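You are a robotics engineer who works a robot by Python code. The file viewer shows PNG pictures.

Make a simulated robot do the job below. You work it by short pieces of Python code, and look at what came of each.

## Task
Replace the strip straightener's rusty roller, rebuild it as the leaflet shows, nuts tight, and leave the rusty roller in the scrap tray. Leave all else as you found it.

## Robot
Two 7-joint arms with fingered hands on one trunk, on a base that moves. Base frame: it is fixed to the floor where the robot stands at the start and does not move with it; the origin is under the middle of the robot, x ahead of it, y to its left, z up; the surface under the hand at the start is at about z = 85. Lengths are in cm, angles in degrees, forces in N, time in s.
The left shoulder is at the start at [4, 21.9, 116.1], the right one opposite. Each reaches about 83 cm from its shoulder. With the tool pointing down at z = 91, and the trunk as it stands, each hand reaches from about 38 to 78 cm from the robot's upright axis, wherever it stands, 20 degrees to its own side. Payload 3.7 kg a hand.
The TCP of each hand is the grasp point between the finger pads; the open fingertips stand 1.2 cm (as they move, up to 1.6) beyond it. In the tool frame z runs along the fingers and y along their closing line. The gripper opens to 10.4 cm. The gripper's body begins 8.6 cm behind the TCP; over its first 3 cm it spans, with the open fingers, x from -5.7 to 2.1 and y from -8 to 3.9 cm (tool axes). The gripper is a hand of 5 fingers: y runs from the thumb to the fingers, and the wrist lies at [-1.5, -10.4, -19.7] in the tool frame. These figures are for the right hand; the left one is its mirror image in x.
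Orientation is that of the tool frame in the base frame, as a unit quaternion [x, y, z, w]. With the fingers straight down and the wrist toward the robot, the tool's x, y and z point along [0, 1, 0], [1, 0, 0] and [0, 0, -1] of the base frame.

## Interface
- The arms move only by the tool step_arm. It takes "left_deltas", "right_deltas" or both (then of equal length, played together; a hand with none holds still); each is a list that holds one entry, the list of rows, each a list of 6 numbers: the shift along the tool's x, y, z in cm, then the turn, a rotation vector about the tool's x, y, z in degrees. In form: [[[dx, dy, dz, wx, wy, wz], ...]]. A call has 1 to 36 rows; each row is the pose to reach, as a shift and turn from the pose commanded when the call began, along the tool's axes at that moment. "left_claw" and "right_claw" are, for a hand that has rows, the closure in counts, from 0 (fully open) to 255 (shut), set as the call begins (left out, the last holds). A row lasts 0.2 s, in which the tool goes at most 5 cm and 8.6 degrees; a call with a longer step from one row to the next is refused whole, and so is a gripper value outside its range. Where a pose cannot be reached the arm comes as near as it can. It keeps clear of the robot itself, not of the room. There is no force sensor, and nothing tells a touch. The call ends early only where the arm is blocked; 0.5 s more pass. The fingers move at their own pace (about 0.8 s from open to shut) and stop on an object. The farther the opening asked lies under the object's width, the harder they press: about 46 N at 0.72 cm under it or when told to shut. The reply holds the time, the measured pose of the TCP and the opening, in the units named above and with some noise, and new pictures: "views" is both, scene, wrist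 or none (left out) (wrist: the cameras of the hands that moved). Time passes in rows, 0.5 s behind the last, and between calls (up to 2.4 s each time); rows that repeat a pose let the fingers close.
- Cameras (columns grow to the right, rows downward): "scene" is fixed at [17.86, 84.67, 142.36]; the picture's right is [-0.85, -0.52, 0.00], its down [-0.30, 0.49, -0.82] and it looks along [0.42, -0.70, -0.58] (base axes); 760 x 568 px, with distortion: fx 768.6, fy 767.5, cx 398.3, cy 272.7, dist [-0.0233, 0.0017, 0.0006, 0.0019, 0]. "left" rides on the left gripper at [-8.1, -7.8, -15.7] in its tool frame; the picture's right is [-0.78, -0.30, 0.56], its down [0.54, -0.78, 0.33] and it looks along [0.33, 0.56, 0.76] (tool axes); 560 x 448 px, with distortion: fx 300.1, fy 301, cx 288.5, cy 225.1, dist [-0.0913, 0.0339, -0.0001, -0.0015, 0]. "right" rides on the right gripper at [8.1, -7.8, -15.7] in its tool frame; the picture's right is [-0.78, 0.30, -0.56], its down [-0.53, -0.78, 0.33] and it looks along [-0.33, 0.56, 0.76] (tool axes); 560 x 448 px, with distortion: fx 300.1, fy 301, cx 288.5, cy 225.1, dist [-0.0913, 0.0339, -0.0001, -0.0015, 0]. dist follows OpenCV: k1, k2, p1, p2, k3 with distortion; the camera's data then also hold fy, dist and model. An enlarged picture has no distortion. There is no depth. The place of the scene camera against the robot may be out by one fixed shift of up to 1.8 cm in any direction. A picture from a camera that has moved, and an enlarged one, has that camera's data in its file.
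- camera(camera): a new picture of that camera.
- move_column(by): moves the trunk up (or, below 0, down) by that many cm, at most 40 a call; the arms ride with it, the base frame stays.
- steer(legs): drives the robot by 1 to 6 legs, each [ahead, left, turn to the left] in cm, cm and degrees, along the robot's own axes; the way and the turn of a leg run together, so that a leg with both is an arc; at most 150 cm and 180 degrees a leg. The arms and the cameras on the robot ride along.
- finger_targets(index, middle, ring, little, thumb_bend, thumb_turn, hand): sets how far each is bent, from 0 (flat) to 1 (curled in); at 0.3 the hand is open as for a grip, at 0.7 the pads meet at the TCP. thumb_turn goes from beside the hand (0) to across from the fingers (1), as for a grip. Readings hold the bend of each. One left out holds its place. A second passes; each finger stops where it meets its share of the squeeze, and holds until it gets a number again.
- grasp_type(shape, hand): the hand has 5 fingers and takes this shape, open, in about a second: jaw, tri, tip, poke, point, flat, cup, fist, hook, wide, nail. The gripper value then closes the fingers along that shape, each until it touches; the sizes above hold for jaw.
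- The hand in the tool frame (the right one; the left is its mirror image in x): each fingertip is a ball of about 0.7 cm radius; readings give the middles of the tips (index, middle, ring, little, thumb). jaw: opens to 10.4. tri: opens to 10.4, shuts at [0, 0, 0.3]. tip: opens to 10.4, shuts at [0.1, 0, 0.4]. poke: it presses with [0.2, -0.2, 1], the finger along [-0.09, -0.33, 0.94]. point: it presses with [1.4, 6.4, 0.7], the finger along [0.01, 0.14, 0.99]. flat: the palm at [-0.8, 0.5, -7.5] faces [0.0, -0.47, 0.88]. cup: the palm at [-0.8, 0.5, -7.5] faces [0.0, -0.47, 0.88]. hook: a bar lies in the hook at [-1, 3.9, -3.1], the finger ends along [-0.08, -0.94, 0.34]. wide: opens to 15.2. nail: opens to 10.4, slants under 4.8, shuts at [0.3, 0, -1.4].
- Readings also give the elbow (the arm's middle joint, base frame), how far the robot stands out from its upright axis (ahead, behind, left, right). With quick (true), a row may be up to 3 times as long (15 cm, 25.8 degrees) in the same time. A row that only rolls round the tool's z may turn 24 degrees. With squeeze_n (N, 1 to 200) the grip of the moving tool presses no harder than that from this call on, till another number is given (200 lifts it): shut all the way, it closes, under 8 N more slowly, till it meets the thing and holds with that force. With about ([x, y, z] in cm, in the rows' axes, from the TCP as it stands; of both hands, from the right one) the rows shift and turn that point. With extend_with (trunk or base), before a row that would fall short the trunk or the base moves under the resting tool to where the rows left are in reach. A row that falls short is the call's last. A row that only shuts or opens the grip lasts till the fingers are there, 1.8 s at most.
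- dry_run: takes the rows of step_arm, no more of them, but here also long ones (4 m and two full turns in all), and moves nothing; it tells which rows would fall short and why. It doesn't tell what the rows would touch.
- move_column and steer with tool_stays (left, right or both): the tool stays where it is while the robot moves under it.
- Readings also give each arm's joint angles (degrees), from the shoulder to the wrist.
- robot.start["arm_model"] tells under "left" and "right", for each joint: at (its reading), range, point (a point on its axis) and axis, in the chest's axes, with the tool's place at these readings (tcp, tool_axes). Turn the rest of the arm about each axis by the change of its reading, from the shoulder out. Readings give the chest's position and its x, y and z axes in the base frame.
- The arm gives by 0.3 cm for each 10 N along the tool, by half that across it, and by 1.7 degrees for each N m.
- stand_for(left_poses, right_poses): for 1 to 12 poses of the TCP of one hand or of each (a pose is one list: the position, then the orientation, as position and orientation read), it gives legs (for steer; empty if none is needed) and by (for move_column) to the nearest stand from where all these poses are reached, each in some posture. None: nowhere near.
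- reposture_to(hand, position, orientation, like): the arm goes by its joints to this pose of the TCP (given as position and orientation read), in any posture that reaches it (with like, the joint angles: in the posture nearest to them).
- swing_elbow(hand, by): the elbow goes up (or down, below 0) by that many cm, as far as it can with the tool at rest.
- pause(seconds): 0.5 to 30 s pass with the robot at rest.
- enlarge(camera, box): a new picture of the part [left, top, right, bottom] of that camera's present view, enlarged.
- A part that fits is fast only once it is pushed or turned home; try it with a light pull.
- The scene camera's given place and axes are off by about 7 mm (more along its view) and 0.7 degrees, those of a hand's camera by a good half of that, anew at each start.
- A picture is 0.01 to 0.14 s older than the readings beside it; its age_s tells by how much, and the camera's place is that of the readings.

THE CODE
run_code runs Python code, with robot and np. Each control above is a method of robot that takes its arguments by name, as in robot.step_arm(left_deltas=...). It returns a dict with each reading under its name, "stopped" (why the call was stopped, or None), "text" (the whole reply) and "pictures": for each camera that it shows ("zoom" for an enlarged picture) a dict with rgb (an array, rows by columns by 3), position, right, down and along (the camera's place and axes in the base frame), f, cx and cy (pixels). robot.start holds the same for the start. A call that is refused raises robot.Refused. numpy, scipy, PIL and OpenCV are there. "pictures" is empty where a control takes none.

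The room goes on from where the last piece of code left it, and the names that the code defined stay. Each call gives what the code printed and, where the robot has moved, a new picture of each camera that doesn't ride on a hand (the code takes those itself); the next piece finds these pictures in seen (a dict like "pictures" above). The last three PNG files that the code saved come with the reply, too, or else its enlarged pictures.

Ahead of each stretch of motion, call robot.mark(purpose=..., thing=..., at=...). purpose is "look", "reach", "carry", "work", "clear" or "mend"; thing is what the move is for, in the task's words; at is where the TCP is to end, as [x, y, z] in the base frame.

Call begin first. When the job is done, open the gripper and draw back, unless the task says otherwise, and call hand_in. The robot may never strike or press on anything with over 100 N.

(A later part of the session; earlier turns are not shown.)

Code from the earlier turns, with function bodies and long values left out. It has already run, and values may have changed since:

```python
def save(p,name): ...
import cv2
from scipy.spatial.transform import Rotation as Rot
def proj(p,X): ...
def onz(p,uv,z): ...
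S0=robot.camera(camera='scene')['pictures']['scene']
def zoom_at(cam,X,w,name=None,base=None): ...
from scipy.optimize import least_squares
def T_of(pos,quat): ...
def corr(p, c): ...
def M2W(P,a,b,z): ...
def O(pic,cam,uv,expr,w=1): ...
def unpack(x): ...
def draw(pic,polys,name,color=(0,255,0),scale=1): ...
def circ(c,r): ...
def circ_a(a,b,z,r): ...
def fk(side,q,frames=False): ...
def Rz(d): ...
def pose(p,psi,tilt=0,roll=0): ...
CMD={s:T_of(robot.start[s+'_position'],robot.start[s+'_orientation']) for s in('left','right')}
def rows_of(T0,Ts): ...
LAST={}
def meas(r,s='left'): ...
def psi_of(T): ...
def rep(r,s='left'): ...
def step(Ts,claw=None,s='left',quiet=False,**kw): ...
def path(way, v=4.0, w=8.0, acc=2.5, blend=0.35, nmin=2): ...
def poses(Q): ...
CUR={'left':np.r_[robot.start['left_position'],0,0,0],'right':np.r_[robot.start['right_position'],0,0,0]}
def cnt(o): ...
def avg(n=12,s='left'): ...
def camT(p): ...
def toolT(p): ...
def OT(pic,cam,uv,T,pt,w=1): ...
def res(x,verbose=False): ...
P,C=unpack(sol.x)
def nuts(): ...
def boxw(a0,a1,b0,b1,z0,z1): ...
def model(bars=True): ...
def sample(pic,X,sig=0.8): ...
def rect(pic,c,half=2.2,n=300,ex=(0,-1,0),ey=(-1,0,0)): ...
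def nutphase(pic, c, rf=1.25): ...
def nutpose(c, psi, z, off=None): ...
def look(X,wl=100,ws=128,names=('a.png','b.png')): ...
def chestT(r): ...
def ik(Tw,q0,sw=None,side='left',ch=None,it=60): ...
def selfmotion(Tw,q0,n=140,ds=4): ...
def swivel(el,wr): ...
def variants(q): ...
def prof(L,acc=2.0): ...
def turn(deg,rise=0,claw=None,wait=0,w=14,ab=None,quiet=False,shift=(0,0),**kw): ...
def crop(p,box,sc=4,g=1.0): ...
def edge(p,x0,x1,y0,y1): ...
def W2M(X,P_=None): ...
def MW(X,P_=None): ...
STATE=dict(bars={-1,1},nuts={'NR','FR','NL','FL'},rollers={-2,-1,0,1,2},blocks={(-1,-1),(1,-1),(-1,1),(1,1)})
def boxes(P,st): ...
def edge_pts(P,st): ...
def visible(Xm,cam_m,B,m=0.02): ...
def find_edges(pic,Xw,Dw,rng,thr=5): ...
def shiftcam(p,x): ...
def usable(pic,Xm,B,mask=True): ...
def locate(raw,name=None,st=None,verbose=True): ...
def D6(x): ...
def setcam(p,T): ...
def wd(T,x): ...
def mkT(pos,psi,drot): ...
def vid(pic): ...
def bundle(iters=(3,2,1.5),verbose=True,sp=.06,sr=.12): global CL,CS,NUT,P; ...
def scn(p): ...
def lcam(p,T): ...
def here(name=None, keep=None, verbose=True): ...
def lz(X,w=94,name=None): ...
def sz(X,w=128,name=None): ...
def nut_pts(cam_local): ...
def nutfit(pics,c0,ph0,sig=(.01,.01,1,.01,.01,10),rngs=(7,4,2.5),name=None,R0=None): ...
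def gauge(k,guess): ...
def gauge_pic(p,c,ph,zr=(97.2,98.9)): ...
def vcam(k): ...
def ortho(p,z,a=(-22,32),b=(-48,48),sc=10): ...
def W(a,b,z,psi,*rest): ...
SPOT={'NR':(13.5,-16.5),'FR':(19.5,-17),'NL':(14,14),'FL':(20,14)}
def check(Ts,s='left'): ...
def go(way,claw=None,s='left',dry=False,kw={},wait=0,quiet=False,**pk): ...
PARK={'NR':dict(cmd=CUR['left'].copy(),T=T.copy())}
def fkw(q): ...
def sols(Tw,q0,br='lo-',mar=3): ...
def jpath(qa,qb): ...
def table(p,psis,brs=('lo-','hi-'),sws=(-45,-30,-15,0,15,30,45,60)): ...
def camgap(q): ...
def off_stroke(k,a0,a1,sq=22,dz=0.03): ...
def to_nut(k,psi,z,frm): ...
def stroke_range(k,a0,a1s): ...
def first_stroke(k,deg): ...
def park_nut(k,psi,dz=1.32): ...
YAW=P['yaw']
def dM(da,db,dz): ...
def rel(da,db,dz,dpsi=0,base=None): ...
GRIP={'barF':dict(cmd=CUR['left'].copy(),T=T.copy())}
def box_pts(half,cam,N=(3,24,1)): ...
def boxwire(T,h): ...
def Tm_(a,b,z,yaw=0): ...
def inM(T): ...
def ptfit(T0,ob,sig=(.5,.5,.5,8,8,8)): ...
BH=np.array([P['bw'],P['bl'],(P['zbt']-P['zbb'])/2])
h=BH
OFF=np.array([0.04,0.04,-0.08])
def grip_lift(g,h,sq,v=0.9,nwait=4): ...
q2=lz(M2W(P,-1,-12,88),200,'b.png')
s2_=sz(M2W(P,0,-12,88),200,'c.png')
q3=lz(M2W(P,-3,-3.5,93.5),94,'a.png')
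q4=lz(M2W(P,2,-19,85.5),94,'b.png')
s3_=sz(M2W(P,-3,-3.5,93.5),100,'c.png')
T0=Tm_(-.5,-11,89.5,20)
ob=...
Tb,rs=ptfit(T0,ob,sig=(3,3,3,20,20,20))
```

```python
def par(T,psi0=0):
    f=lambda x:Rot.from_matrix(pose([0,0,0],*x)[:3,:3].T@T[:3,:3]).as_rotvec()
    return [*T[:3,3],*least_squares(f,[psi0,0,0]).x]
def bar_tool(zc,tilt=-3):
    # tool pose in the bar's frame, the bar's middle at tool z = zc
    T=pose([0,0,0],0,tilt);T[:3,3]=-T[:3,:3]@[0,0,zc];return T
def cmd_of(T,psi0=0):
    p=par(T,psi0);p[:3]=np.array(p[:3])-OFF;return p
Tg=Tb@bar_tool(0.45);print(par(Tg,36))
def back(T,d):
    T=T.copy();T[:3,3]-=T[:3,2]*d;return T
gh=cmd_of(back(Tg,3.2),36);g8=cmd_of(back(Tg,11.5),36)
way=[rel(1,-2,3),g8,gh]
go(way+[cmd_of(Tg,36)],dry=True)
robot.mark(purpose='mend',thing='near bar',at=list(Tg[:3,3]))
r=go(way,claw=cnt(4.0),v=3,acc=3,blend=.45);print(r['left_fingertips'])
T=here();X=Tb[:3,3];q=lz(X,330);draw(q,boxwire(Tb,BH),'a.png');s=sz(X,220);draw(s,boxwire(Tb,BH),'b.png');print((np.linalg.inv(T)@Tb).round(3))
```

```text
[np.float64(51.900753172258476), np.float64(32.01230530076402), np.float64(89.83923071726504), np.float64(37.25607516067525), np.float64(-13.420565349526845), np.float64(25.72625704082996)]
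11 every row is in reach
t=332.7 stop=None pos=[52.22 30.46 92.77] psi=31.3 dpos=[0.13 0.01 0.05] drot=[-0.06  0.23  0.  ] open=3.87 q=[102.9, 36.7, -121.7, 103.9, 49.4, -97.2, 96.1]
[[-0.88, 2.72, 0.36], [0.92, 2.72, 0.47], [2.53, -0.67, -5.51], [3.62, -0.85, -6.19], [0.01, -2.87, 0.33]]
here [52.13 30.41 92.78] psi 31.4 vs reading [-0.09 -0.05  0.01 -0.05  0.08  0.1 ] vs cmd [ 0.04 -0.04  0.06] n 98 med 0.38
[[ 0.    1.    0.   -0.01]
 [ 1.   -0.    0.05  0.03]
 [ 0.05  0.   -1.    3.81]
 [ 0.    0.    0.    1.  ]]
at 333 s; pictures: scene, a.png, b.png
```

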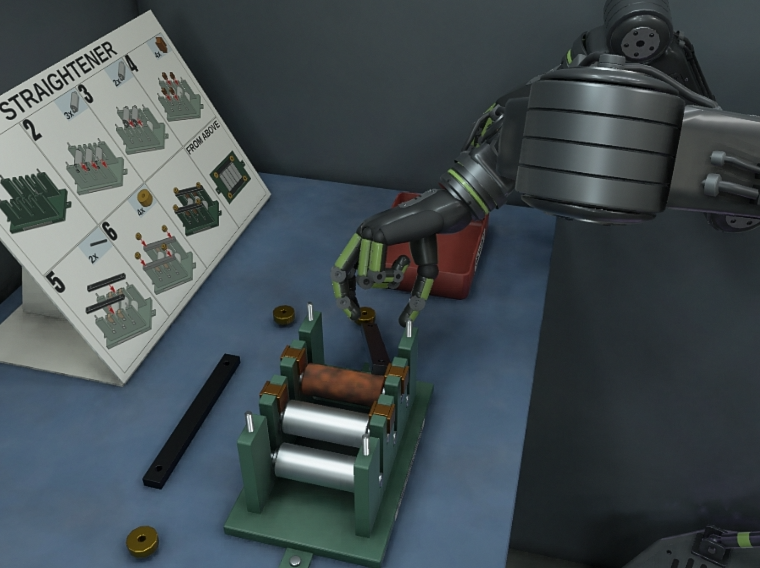

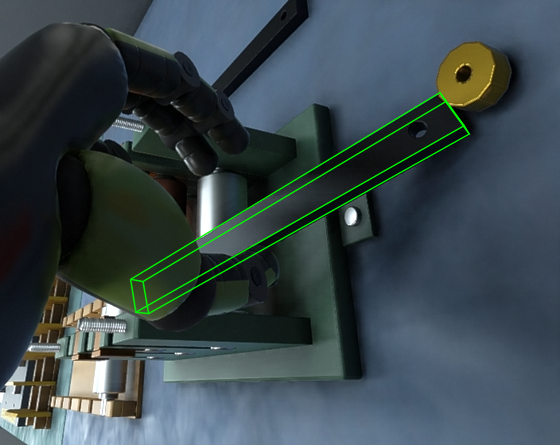

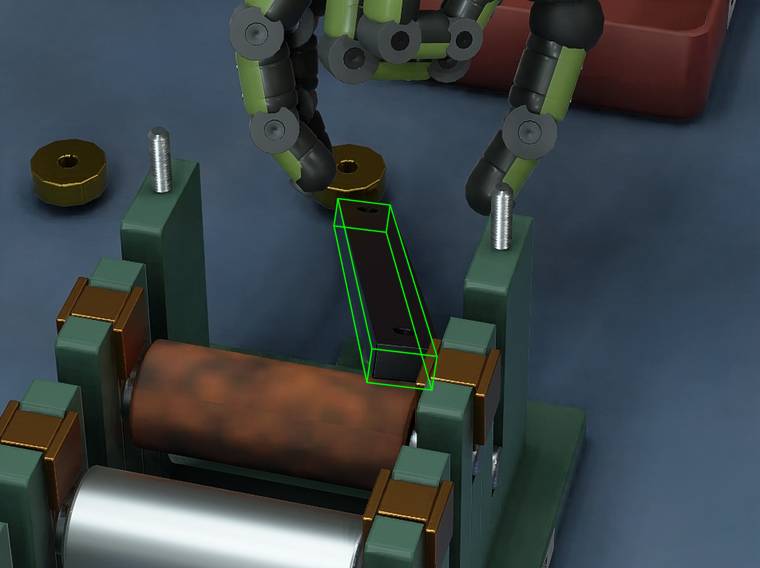

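```python
def edgefit(pics,T0,half,N=(3,24,1),sig=(.3,.3,.3,2,2,2),rngs=(7,4,2.5,2),occl=True,ptsf=None):
    x=np.zeros(6);sig=np.array(sig,float);B=boxes(P,STATE)
    for rng in rngs:
        T=wd(T0,x);E=[]
        for p in pics:
            cl=np.linalg.inv(T)[:3]@np.r_[p['position'],1]
            Xl,Dl=box_pts(half,cl,N) if ptsf is None else ptsf(cl);Xw=Xl@T[:3,:3].T+T[:3,3]
            ok=usable(p,W2M(Xw),B if occl else {},mask=False)
            if np.linalg.norm(p['position']-scn(S0)['position'])>1:
                full=setcam(LAST['full'],camT(p));ok&=np.array([cv2.pointPolygonTest(HM2,(float(u),float(v)),False)<0 for u,v in proj(full,Xw)])
            if ok.sum()<2: continue
            Xl,Dl,Xw=Xl[ok],Dl[ok],Xw[ok]
            e,nr,k,g=find_edges(p,Xw,Dl@T[:3,:3].T,rng,thr=5);E.append((p,Xl[k],e[k],nr[k],np.clip(g[k]/20,.25,1)))
        def f(x):
            T=wd(T0,x);r=np.concatenate([w*((proj(p,Xl@T[:3,:3].T+T[:3,3])-e)*nr).sum(1)/(.8 if rng<5 else 2) for p,Xl,e,nr,w in E]);return np.r_[r/(1+r*r)**.35,x/sig]
        x=least_squares(f,x).x
    r=f(x)[:-6];return wd(T0,x),(len(r),round(float(np.mean(np.abs(r)<.6)),2))
HM2=np.array([(0,262),(110,195),(165,155),(215,155),(262,180),(305,228),(300,250),(280,262),(285,280),(322,295),(322,335),(262,360),(215,355),(185,335),(155,395),(125,448),(0,448)],np.int32)
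Tb2,ql=edgefit([q,s],Tb,BH);print(inM(Tb),inM(Tb2),ql)
draw(q,boxwire(Tb2,BH),'a.png');draw(s,boxwire(Tb2,BH),'b.png')
Tg=Tb2@bar_tool(0.42);g=cmd_of(Tg,36);g[:3]=Tg[:3,3]-(T[:3,3]-CMD['left'][:3,3]);print(g,CUR['left'])
assert np.linalg.norm(inM(Tb2)[:3]-inM(Tb)[:3])<.4
r=go([g],v=1.3,acc=2)
r=step([CMD['left']],claw=255,squeeze_n=25);print(r['left_fingertips'])
T=here();q=lz(X,330);draw(q,boxwire(Tb2,BH),'a.png');s=sz(X,160);draw(s,boxwire(Tb2,BH),'b.png');print((np.linalg.inv(T)@Tb2).round(3))
```

```text
[ -0.38 -11.3   89.44  27.13  -5.74  16.92] [ -0.45 -11.37  89.49  27.51  -4.34  17.55] (109, 0.94)
[np.float64(51.819178544156166), np.float64(31.983433916638777), np.float64(89.80517909748113), np.float64(37.67099184752969), np.float64(-12.188796753372008), np.float64(26.288005911111092)] [ 52.09  30.45  92.72  37.26 -13.42  25.73]
t=334.0 stop=None pos=[51.81 32.13 89.78] psi=32.0 dpos=[-0.01  0.15 -0.03] drot=[-0.25  0.25 -0.2 ] open=3.87 q=[101.0, 37.6, -124.3, 102.5, 48.4, -94.2, 97.0]
t=335.9 stop=None pos=[51.78 32.12 89.78] psi=32.0 dpos=[-0.04  0.14 -0.03] drot=[-0.25  0.25 -0.2 ] open=1.05 q=[101.0, 37.5, -124.3, 102.5, 48.4, -94.3, 97.1]
[[-1.0, 1.29, 0.39], [0.74, 1.11, 0.38], [2.46, -0.71, -6.1], [3.64, -0.75, -6.68], [0.0, -1.37, 0.28]]
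here [51.73 32.03 89.75] psi 32.1 vs reading [-0.05 -0.09 -0.03 -0.04  0.09  0.08] vs cmd [-0.09  0.04 -0.06] n 89 med 0.46
[[ 0.01  1.   -0.   -0.08]
 [ 1.   -0.01  0.05  0.09]
 [ 0.05 -0.   -1.    0.27]
 [ 0.    0.    0.    1.  ]]
at 336 s; pictures: scene, a.png, b.png
```

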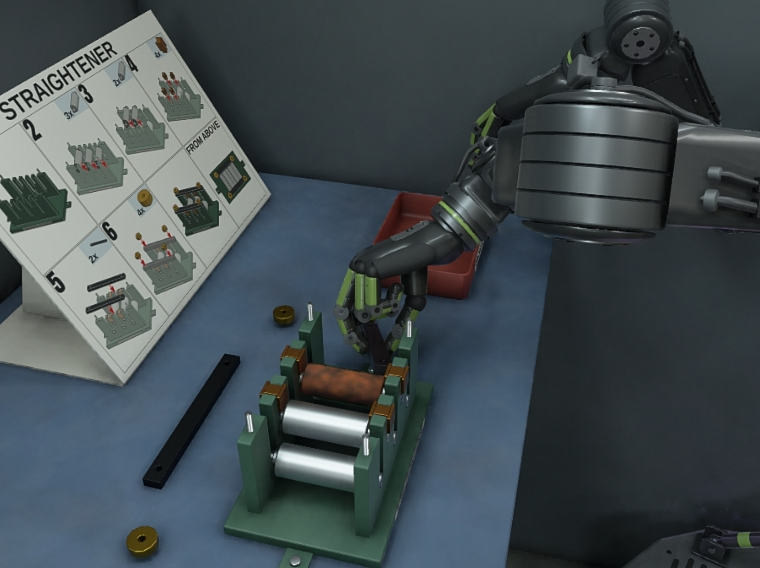

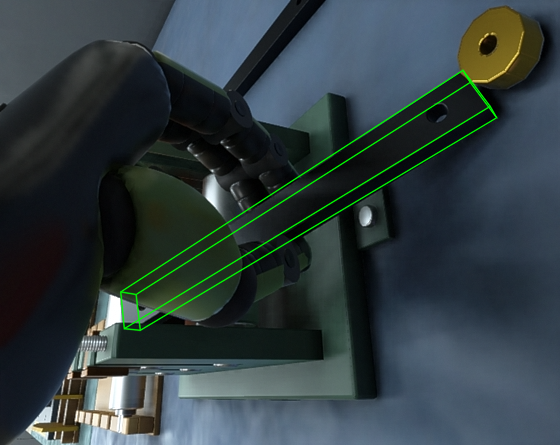

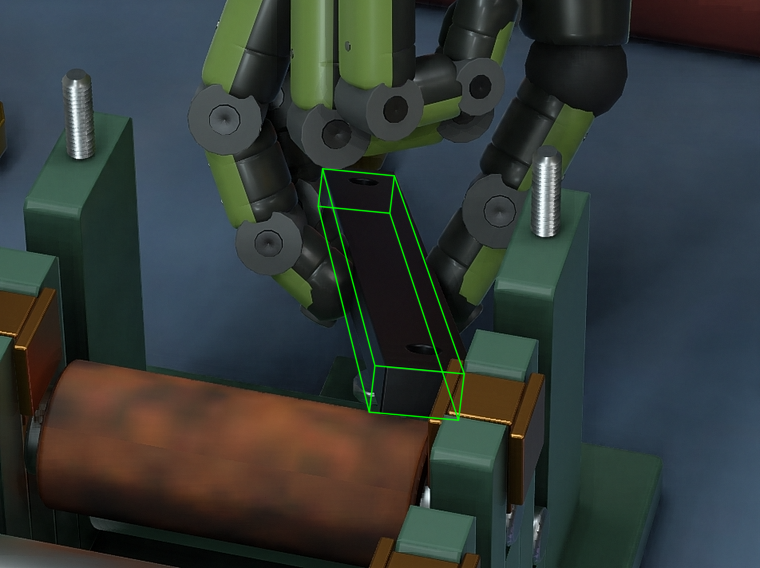

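```python
robot.mark(purpose='mend',thing='near bar',at=list(M2W(P,-12.3,-3,86.2)))
r=go([rel(0.6,0.2,2.2)],v=1.0,acc=2);print(r['left_fingertips'])
Tprev=T;T=here();Tb3=T@np.linalg.inv(Tprev)@Tb2;X=Tb3[:3,3];q=lz(X,330);s=sz(X,160)
Tb3,ql=edgefit([q,s],Tb3,BH,rngs=(12,8,4,2.5,2));print(inM(Tb3),ql);BT=np.linalg.inv(T)@Tb3;print(BT.round(3))
draw(q,boxwire(Tb3,BH),'a.png');draw(s,boxwire(Tb3,BH),'b.png')
```

```text
t=337.2 stop=None pos=[52.35 32.43 91.9 ] psi=32.0 dpos=[ 0.02  0.07 -0.11] drot=[-0.25  0.25 -0.2 ] open=1.03 q=[103.2, 38.5, -122.9, 102.4, 49.7, -94.8, 94.0]
[[-0.88, 1.3, 0.36], [1.27, 1.08, 0.46], [2.5, -0.46, -6.57], [3.72, -0.49, -7.04], [0.0, -1.53, 0.31]]
here [52.31 32.37 91.92] psi 32.1 vs reading [-0.04 -0.06  0.02 -0.03  0.08  0.07] vs cmd [-0.02  0.02 -0.08] n 98 med 0.39
[  0.18 -11.18  91.85  26.84  -3.14  18.98] (61, 0.51)
[[ 0.02  1.    0.01  0.04]
 [ 1.   -0.03  0.07  0.1 ]
 [ 0.07  0.   -1.    0.12]
 [ 0.    0.    0.    1.  ]]
at 337 s; pictures: scene, a.png, b.png
```

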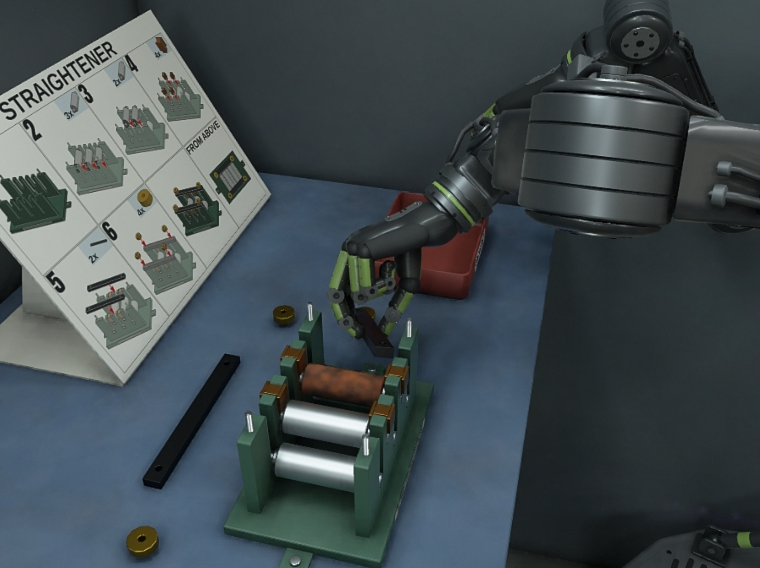

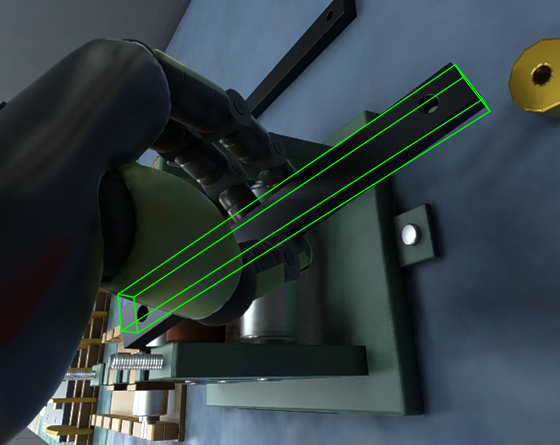

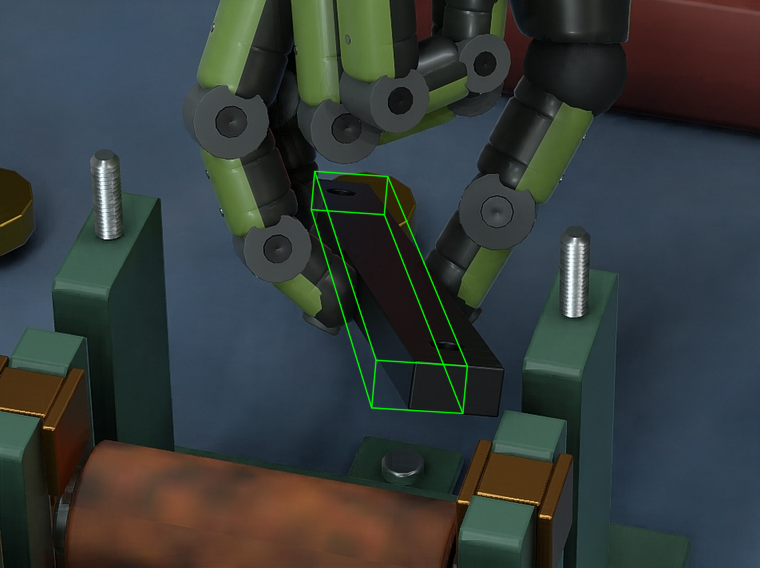

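```python
q=lz(X,330);s=sz(X,160);draw(q,boxwire(Tb3,BH),'a.png');draw(s,boxwire(Tb3,BH),'b.png')
print(LAST['r']['left_bend'])
```

```text
[0.66, 0.67, 1.0, 1.0, 0.65, 1.0]
at 337 s; pictures: a.png, b.png
```

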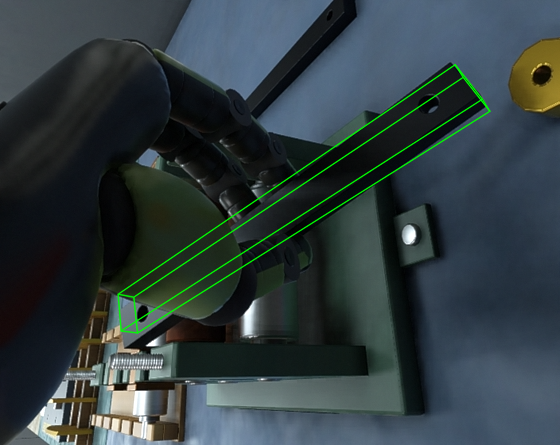

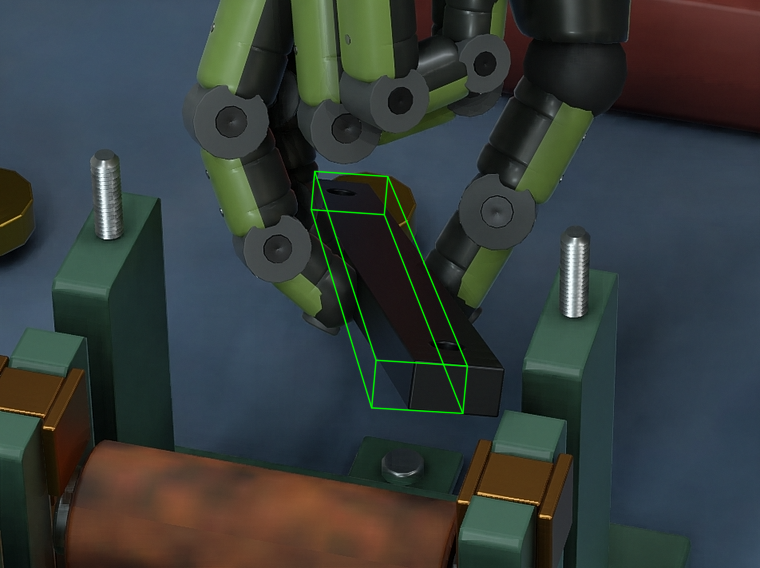

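```python
ob=[(s,(412,364),(h[0],h[1],h[2])),(s,(503,369),(-h[0],h[1],h[2])),(s,(409,409),(h[0],h[1],-h[2])),(s,(498,416),(-h[0],h[1],-h[2])),(s,(447,346),(0,7.5,h[2])),(s,(341,191),(0,-7.5,h[2])),
    (q,(428,103),(0,-7.5,h[2])),(q,(143,313),(0,7.5,h[2])),(q,(449,62),(h[0],-h[1],h[2]))]
Tb3,rs=ptfit(Tb3,ob);print(inM(Tb3),rs.round(1).tolist());BT=np.linalg.inv(T)@Tb3;print(BT.round(3))
print(W2M(np.array([[sa*h[0],h[1],-h[2]] for sa in(-1,1)])@Tb3[:3,:3].T+Tb3[:3,3]))
def tool_for(Tobj,OT,psi0=17): return cmd_of(Tobj@np.linalg.inv(OT),psi0)
pe=tool_for(Tm_(-12.3,-3,85.04+h[2]),BT);print(pe)
ft=np.array(LAST['r']['left_fingertips']);Te=pose(np.array(pe[:3])+OFF,*pe[3:]);print('tips z',(ft@Te[:3,:3].T+Te[:3,3])[:,2])
c=CUR['left']
p2=list(c);p2[2]=100.3;p2[3:]=0.5*(np.array(pe[3:])+c[3:]);p2[:2]=c[:2]+dM(.3,1,0)[:2]
p3=list(pe);p3[2]=100.3;p4=list(pe);p4[2]=86.12-OFF[2]
way=[p2,p3,p4]
Q=path([c]+way,v=2.5,w=5,acc=3,blend=.35)
for qq in Q:
    Tq=pose(qq[:3]+OFF,*qq[3:])@BT;e=W2M(np.array([[0,sb_*h[1],-h[2]] for sb_ in(-1,1)])@Tq[:3,:3].T+Tq[:3,3]);print(e[0],e[1])
go(way,dry=True,v=2.5,w=5,acc=3,blend=.35)
```

```text
[  0.02 -11.17  91.76  27.46  -4.76  22.29] [[1.5, -1.2], [0.5, -0.6], [-0.7, 1.4], [0.2, -0.2], [-0.9, 1.0], [1.4, 1.0], [-0.7, -0.8], [-0.3, -2.1], [-0.4, -1.2]]
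[[ 0.09  1.   -0.    0.05]
 [ 0.99 -0.09  0.06 -0.06]
 [ 0.06 -0.01 -1.    0.2 ]
 [ 0.    0.    0.    1.  ]]
[[-4.24 -3.95 95.07]
 [-2.61 -3.34 95.37]]
[np.float64(38.01212543748508), np.float64(36.45387282747997), np.float64(85.79871863936012), np.float64(12.663303934064468), np.float64(-3.3613472118239676), np.float64(-0.22816941679829322)]
tips z [85.44 85.32 92.24 92.7  85.32]
[  3.53 -18.27  87.88] [-3.33 -3.55 95.49]
[  3.4  -18.35  89.14] [-3.11 -3.25 96.29]
[  3.17 -18.47  91.26] [-2.73 -2.78 97.63]
[  2.86 -18.56  93.8 ] [-2.25 -2.25 99.22]
[  2.15 -18.44  96.13] [ -2.1   -1.59 100.58]
[  0.28 -17.72  97.7 ] [ -3.07  -0.45 101.18]
[ -2.08 -16.69  98.16] [ -4.78   0.82 100.95]
[ -4.44 -15.63  98.48] [ -6.53   2.05 100.62]
[ -6.81 -14.55  98.8 ] [ -8.27   3.25 100.3 ]
[ -9.16 -13.46  98.9 ] [-10.     4.43  99.76]
[-11.18 -12.5   98.01] [-11.48   5.42  98.32]
[-12.17 -12.03  96.03] [-12.2    5.9   96.07]
[-12.3  -11.97  93.7 ] [-12.3    5.97  93.7 ]
[-12.3  -11.97  91.34] [-12.3    5.97  91.34]
[-12.3  -11.97  88.98] [-12.3    5.97  88.98]
[-12.3  -11.97  87.01] [-12.3    5.97  87.01]
[-12.3  -11.97  85.83] [-12.3    5.97  85.83]
[-12.3  -11.97  85.44] [-12.3    5.97  85.44]
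18 every row is in reach
at 337 s; pictures: scene
```

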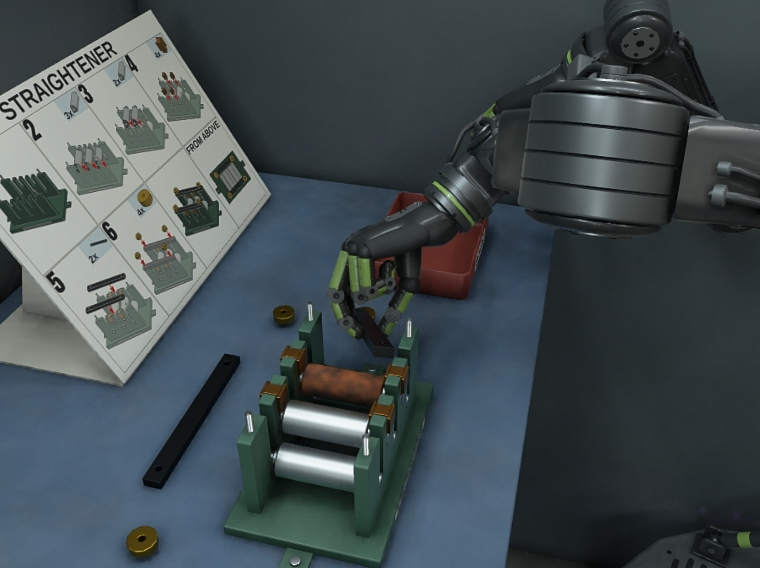

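```python
r=go(way,v=2.5,w=5,acc=3,blend=.35);print(r['left_fingertips'])
T=here();X=M2W(P,-12.3,-3,86);q=lz(X,330);s=sz(X,280);Tb4=T@BT;draw(q,boxwire(Tb4,BH),'a.png');draw(s,boxwire(Tb4,BH),'b.png');print(inM(Tb4))
```

```text
t=341.2 stop=None pos=[37.86 36.52 86.4 ] psi=12.6 dpos=[-0.15  0.07  0.2 ] drot=[-0.05 -0.12 -0.08] open=0.97 q=[103.2, 90.9, -128.1, 133.4, 30.7, -56.0, 77.1]
[[-0.71, 1.23, 0.42], [0.97, 1.0, 0.42], [2.5, -0.46, -6.57], [3.72, -0.49, -7.04], [-0.14, -1.57, 0.28]]
here [37.92 36.54 86.23] psi 12.6 vs reading [ 0.06  0.02 -0.17 -0.03  0.17 -0.02] vs cmd [-0.09  0.08  0.03] n 111 med 0.36
[-12.41  -2.92  86.02  -0.05   0.07  -0.1 ]
at 341 s; pictures: scene, a.png, b.png
```

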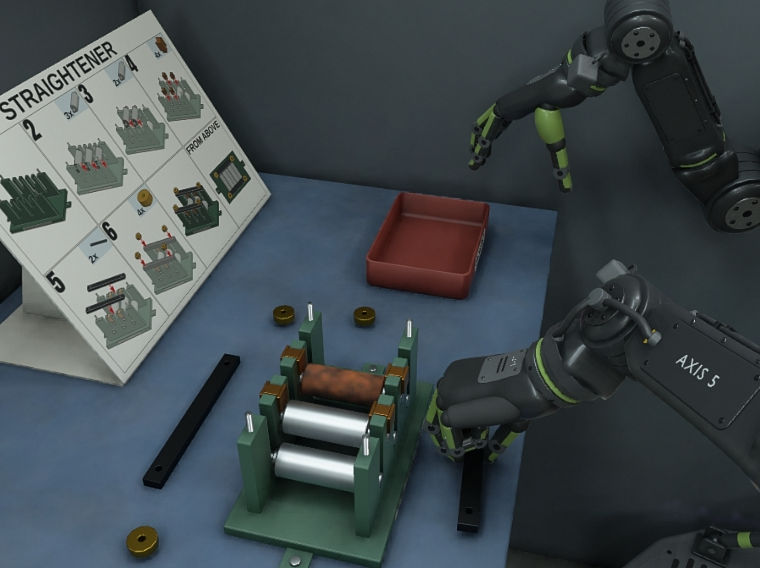

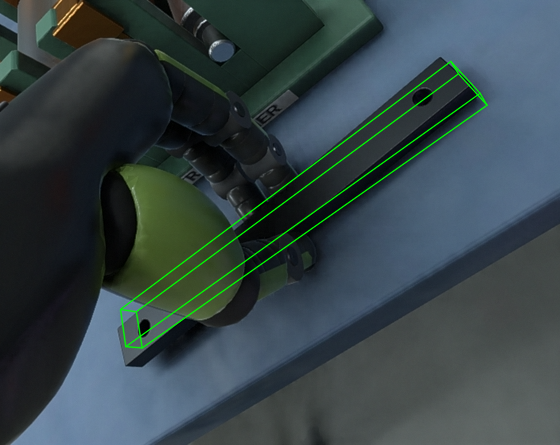

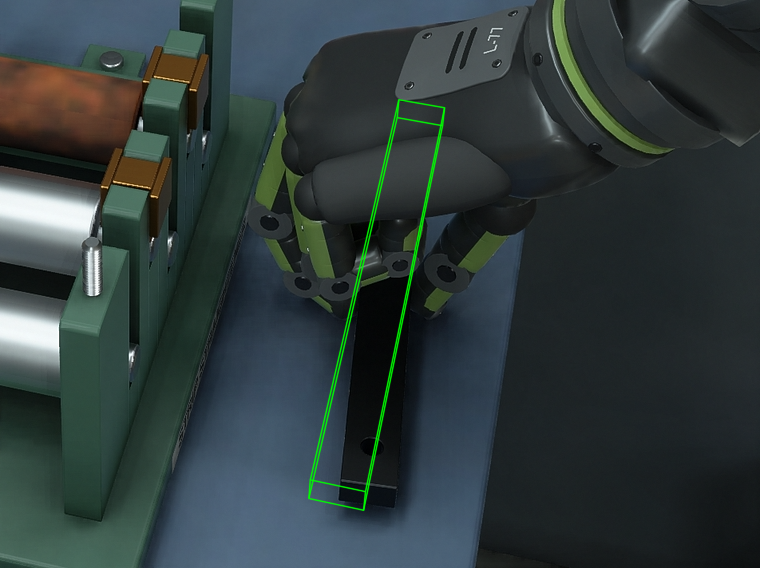

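```python
robot.mark(purpose='clear',thing='near bar',at=list(M2W(P,-P['A'],-2.5,99)))
r=go([rel(0,0,13.5),W(-P['A'],-2.5,99.7,YAW)],claw=cnt(3.3),wait=1,v=4,acc=3,blend=.4)
sbN=sz(M2W(P,-12.4,-3,86),280,'c.png')
T=here(keep='9')
robot.mark(purpose='reach',thing='near block',at=list(M2W(P,-P['A'],-2.5,94.9)))
r=robot.grasp_type(shape='tip',hand='left');LAST['r']=r
err=T[:3,3]-CMD['left'][:3,3];print(err)
g=[*(M2W(P,-P['A'],-2.5,94.88)-err),YAW]
r=go([g],claw=cnt(3.4),v=1.2,acc=2);print(r['left_fingertips'])
T=here();X=M2W(P,-P['A'],-2.5,94.5);q=lz(X,140,'a.png');s=sz(X,128,'b.png');print(inM(T)[:3])
```

```text
t=344.1 stop=None pos=[44.87 39.34 99.79] psi=17.7 dpos=[0.02 0.13 0.01] drot=[-0.23  0.46  0.04] open=3.31 q=[112.1, 82.8, -105.8, 119.4, 64.9, -72.9, 57.7]
here [44.87 39.35 99.8 ] psi 17.7 vs reading [-0.    0.01  0.01 -0.07 -0.03  0.01] vs cmd [0.02 0.14 0.02] n 117 med 0.26
[0.02 0.14 0.02]
t=346.7 stop=None pos=[44.83 39.03 94.8 ] psi=17.7 dpos=[-0.04 -0.07 -0.06] drot=[-0.23  0.46  0.04] open=3.22 q=[105.3, 82.7, -108.8, 120.0, 57.5, -66.2, 62.7]
[[-0.1, 2.37, 0.41], [0.85, -0.36, -4.61], [2.53, -0.72, -5.51], [3.66, -0.83, -6.29], [-0.02, -2.57, 0.28]]
here [44.92 39.11 94.74] psi 17.7 vs reading [ 0.09  0.08 -0.06 -0.02 -0.03 -0.01] vs cmd [ 0.05  0.   -0.12] n 121 med 0.28
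[-4.91 -2.64 94.74]
at 347 s; pictures: scene, c.png, a.png, b.png
```

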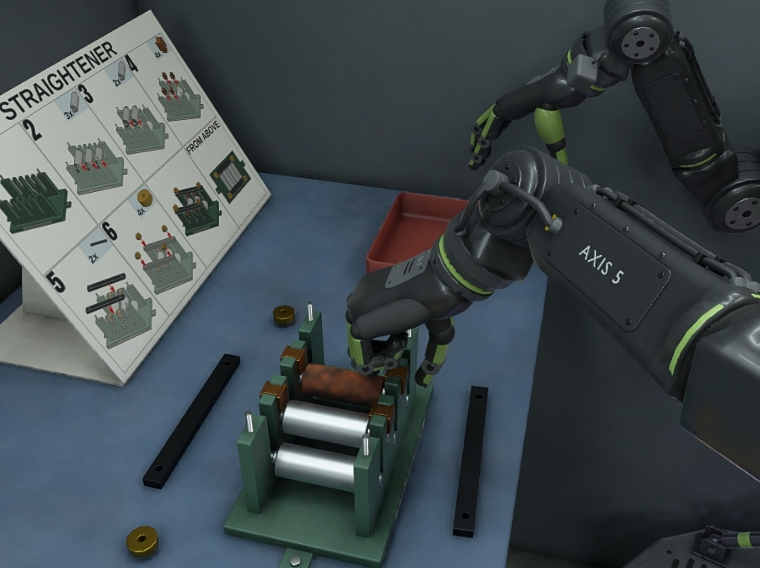

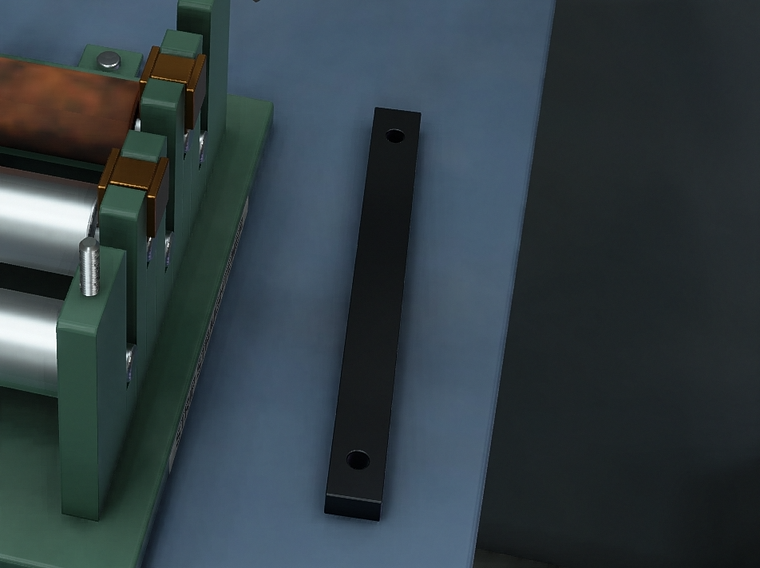

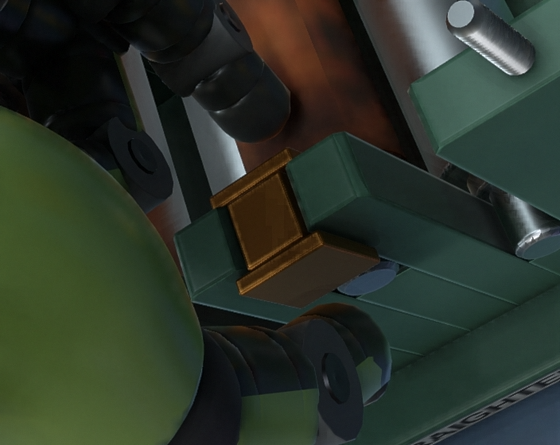

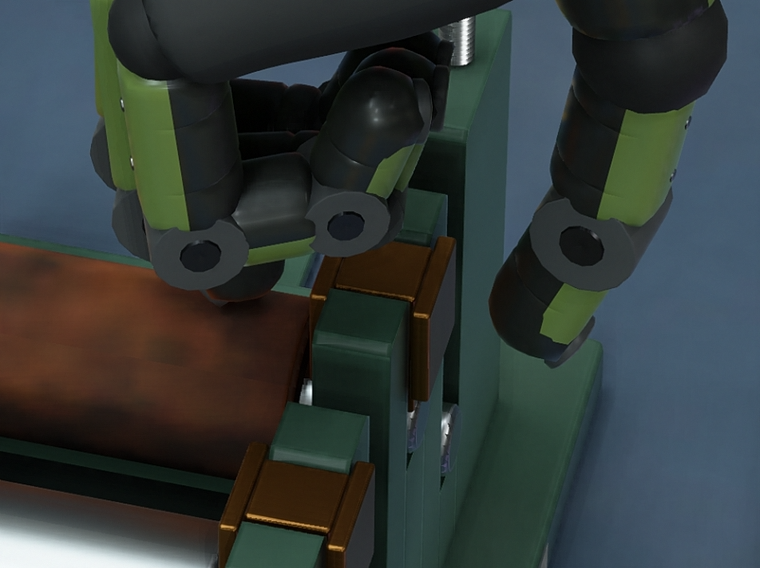

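```python
robot.mark(purpose='carry',thing='near block',at=list(M2W(P,-P['A'],-2.5,98.5)))
r=step([CMD['left']],claw=255,squeeze_n=15);print(r['left_fingertips'])
T=here();GRIP['blkN']=dict(cmd=CUR['left'].copy(),T=T.copy());qgN=lz(M2W(P,-P['A'],-2.5,94.5),110)
r=go([rel(0,0,3.8)],v=1.0,acc=2);print(r['left_fingertips'])
STATE['blocks'].discard((-1,-1))
T=here();X=M2W(P,-P['A'],-2.5,97.7);q=lz(X,110,'a.png');s=sz(X,100,'b.png');print(inM(T)[:3])
```

```text
t=348.2 stop=None pos=[44.8  39.04 94.82] psi=17.7 dpos=[-0.07 -0.06 -0.04] drot=[-0.23  0.46  0.04] open=1.44 q=[105.3, 82.8, -108.8, 120.1, 57.5, -66.2, 62.7]
[[0.01, 1.41, 0.39], [0.94, -0.31, -5.2], [2.51, -0.62, -5.96], [3.64, -0.75, -6.58], [0.03, -1.37, 0.22]]
here [44.9  39.11 94.76] psi 17.7 vs reading [ 0.1   0.07 -0.06 -0.02 -0.03  0.01] vs cmd [ 0.02  0.01 -0.1 ] n 117 med 0.27
t=349.8 stop=None pos=[44.87 39.21 98.46] psi=17.7 dpos=[-0.    0.11 -0.2 ] drot=[-0.21  0.3   0.04] open=1.41 q=[108.4, 82.7, -104.7, 119.8, 62.7, -71.3, 59.1]
[[0.01, 1.41, 0.39], [0.79, -0.23, -5.78], [2.54, -0.53, -6.64], [3.67, -0.52, -7.05], [0.03, -1.37, 0.22]]
here [44.98 39.15 98.44] psi 17.6 vs reading [ 0.11 -0.06 -0.02 -0.08 -0.04 -0.03] vs cmd [ 0.1   0.05 -0.22] n 119 med 0.28
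[-4.85 -2.62 98.44]
at 350 s; pictures: scene, a.png, b.png
```

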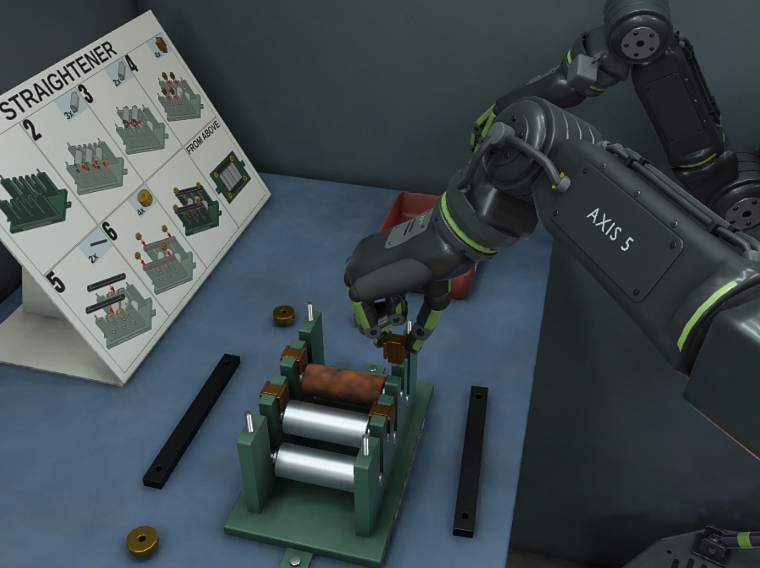

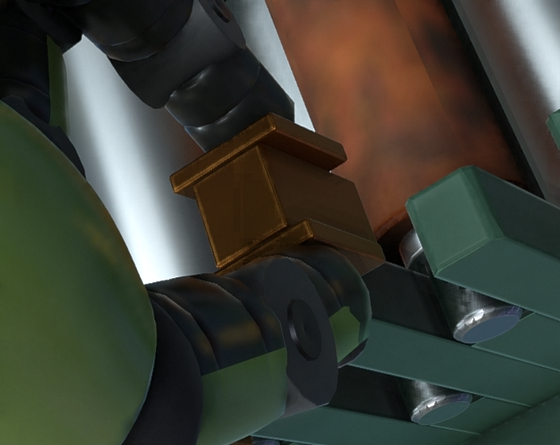

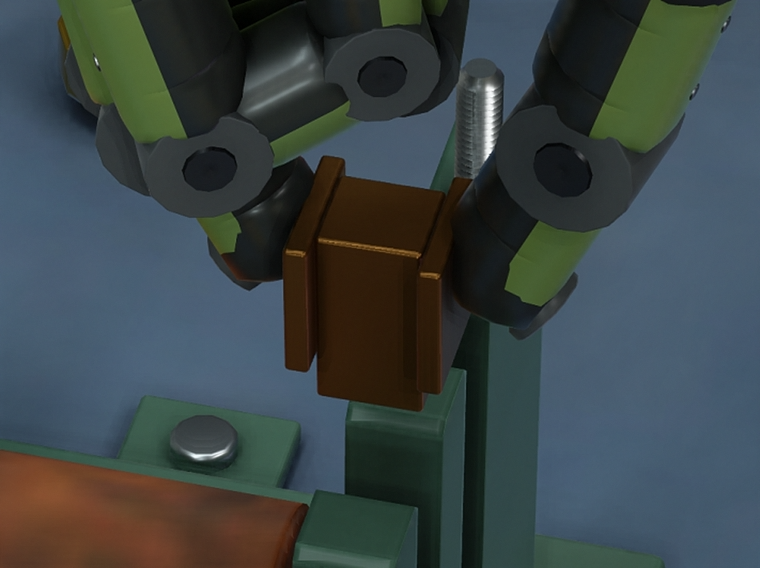

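```python
ob=[(s,(319,239),'wa,wb,0'),(s,(420,253),'-wa,wb,0'),(s,(319,395),'wa,wb,-H'),(s,(422,410),'-wa,wb,-H'),(s,(343,178),'wa,-wb,0'),(s,(444,190),'-wa,-wb,0'),
(s,(285,249),'fo,fw,0'),(s,(308,251),'fi,fw,0'),(s,(322,156),'fo,-fw,0'),(s,(345,159),'fi,-fw,0'),(s,(287,369),'fo,fw,-fh'),(s,(309,372),'fi,fw,-fh'),(s,(417,272),'-fi,fw,0'),(s,(441,276),'-fo,fw,0'),(s,(441,394),'-fo,fw,-fh'),
(q,(192,187),'wa,wb,0'),(q,(258,146),'wa,-wb,0'),(q,(287,226),'-wa,-wb,0'),(q,(218,268),'-wa,wb,0'),(q,(171,177),'fo,fw,0'),(q,(269,114),'fo,-fw,0'),(q,(354,182),'wa,-wb,-H'),(q,(386,261),'-wa,-wb,-H')]
bk=['wa','wb','H','fo','fi','fw','fh'];T0=Tm_(-4.85,-2.5,98.7)
f=lambda x:np.concatenate([proj(p,(wd(T0,x[:6])@np.r_[eval(e,{},dict(zip(bk,x[6:]))),1])[:3])[0]-uv for p,uv,e in ob])
x=least_squares(f,np.r_[np.zeros(6),.6,.57,2.6,.9,.62,.87,1.9]).x;BK=dict(zip(bk,x[6:]));Tk=wd(T0,x[:6]);print(inM(Tk),{k:round(float(v),3) for k,v in BK.items()},np.abs(f(x)).max())
KT=np.linalg.inv(T)@Tk;print(KT.round(3))
```

```text
[-4.87 -2.49 98.7  -1.12  0.71 -0.48] {'wa': 0.607, 'wb': 0.565, 'H': 2.421, 'fo': 0.914, 'fi': 0.653, 'fw': 0.849, 'fh': 1.819} 3.267350676873889
[[-0.01  1.    0.02  0.12]
 [ 1.    0.01  0.01 -0.03]
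 [ 0.01  0.02 -1.   -0.26]
 [ 0.    0.    0.    1.  ]]
at 350 s; pictures: none, as the robot has not moved
```

```python
SPOT['blkN']=(-3,-17.3);SPOT['blkF']=(18.5,-15.5)
OFF=np.array([0.03,0.05,-0.08])
robot.mark(purpose='carry',thing='near block',at=list(M2W(P,-3,-17.3,87.3)))
r=go([W(-3.2,-5,100.6,YAW),W(-3,-17.3,100.2,YAW),W(-3,-17.3,88.5,YAW),W(-3,-17.3,87.25,YAW)],v=3.2,acc=3,blend=.35);print(r['left_fingertips'])
T=here();X=M2W(P,-3,-17.3,86.5);q=lz(X,110,'a.png');s=sz(X,128,'b.png');print(inM(T@KT))
PARK['blkN']=dict(cmd=CUR['left'].copy(),T=T.copy())
```

```text
t=352.6 stop=None pos=[51.16 25.67 87.29] psi=17.7 dpos=[ 0.01  0.   -0.04] drot=[0.   0.   0.04] open=1.44 q=[94.1, 53.8, -111.8, 112.1, 45.8, -67.6, 90.3]
[[0.01, 1.41, 0.39], [0.79, -0.23, -5.78], [2.54, -0.53, -6.64], [3.67, -0.52, -7.05], [0.03, -1.37, 0.22]]
here [51.09 25.62 87.25] psi 17.8 vs reading [-0.07 -0.05 -0.04 -0.03 -0.    0.1 ] vs cmd [-0.06 -0.05 -0.08] n 32 med 0.40
[ -3.14 -17.25  87.51  -0.95   0.38  -0.35]
at 353 s; pictures: scene, a.png, b.png
```

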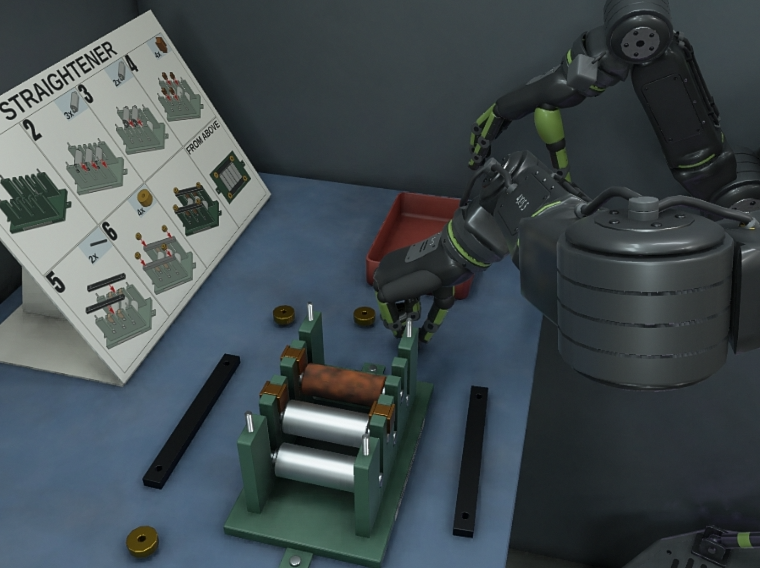

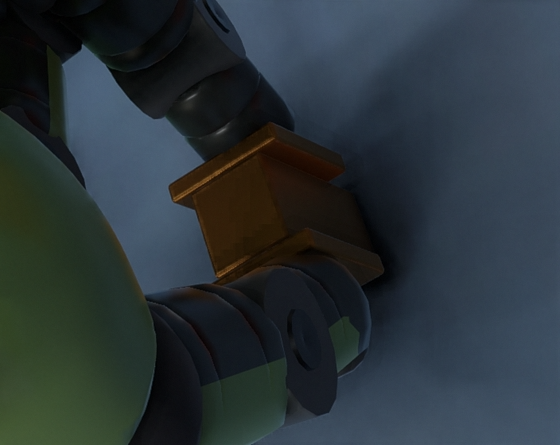

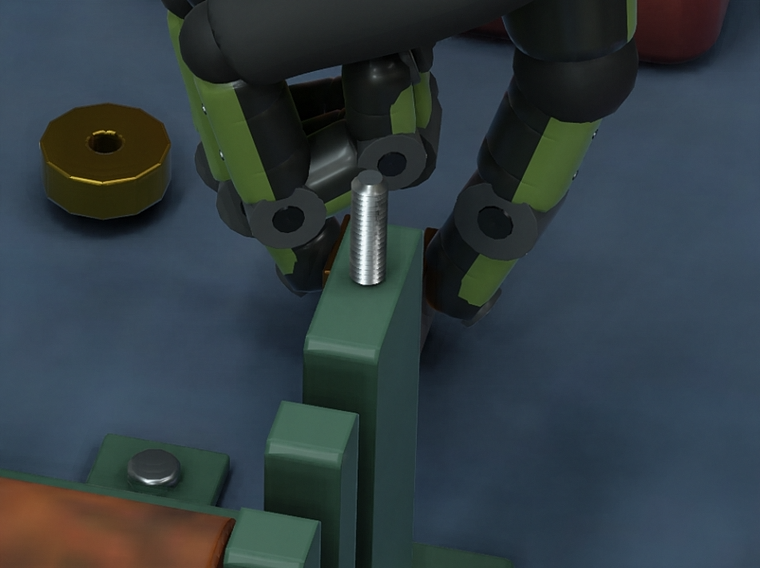

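```python
robot.mark(purpose='reach',thing='far block',at=list(M2W(P,P['A'],-2.5,94.85)))
r=go([rel(0,0,13),W(P['A'],-2.5,100.3,YAW),W(P['A'],-2.5,94.87,YAW)],claw=cnt(3.3),wait=1,v=3.5,acc=3,blend=.35);print(r['left_fingertips'])
T=here();X=M2W(P,P['A'],-2.5,94.5);q=lz(X,140,'a.png');s=sz(X,128,'b.png');print(inM(T)[:3])
qN=lz(M2W(P,-3,-17.3,86.5),100,'c.png')
```

```text
t=356.7 stop=None pos=[54.27 42.12 94.76] psi=17.7 dpos=[ 0.06 -0.04 -0.19] drot=[0.   0.   0.04] open=3.3 q=[103.8, 69.9, -108.9, 96.7, 64.8, -58.5, 53.3]
[[0.04, 2.4, 0.44], [0.8, -0.45, -4.67], [2.51, -0.67, -5.66], [3.63, -0.83, -6.18], [-0.05, -2.5, 0.25]]
here [54.21 42.14 94.72] psi 17.7 vs reading [-0.06  0.02 -0.04 -0.09  0.01  0.  ] vs cmd [ 0.01 -0.02 -0.23] n 111 med 0.32
[ 4.86 -2.56 94.72]
at 357 s; pictures: scene, a.png, b.png, c.png
```

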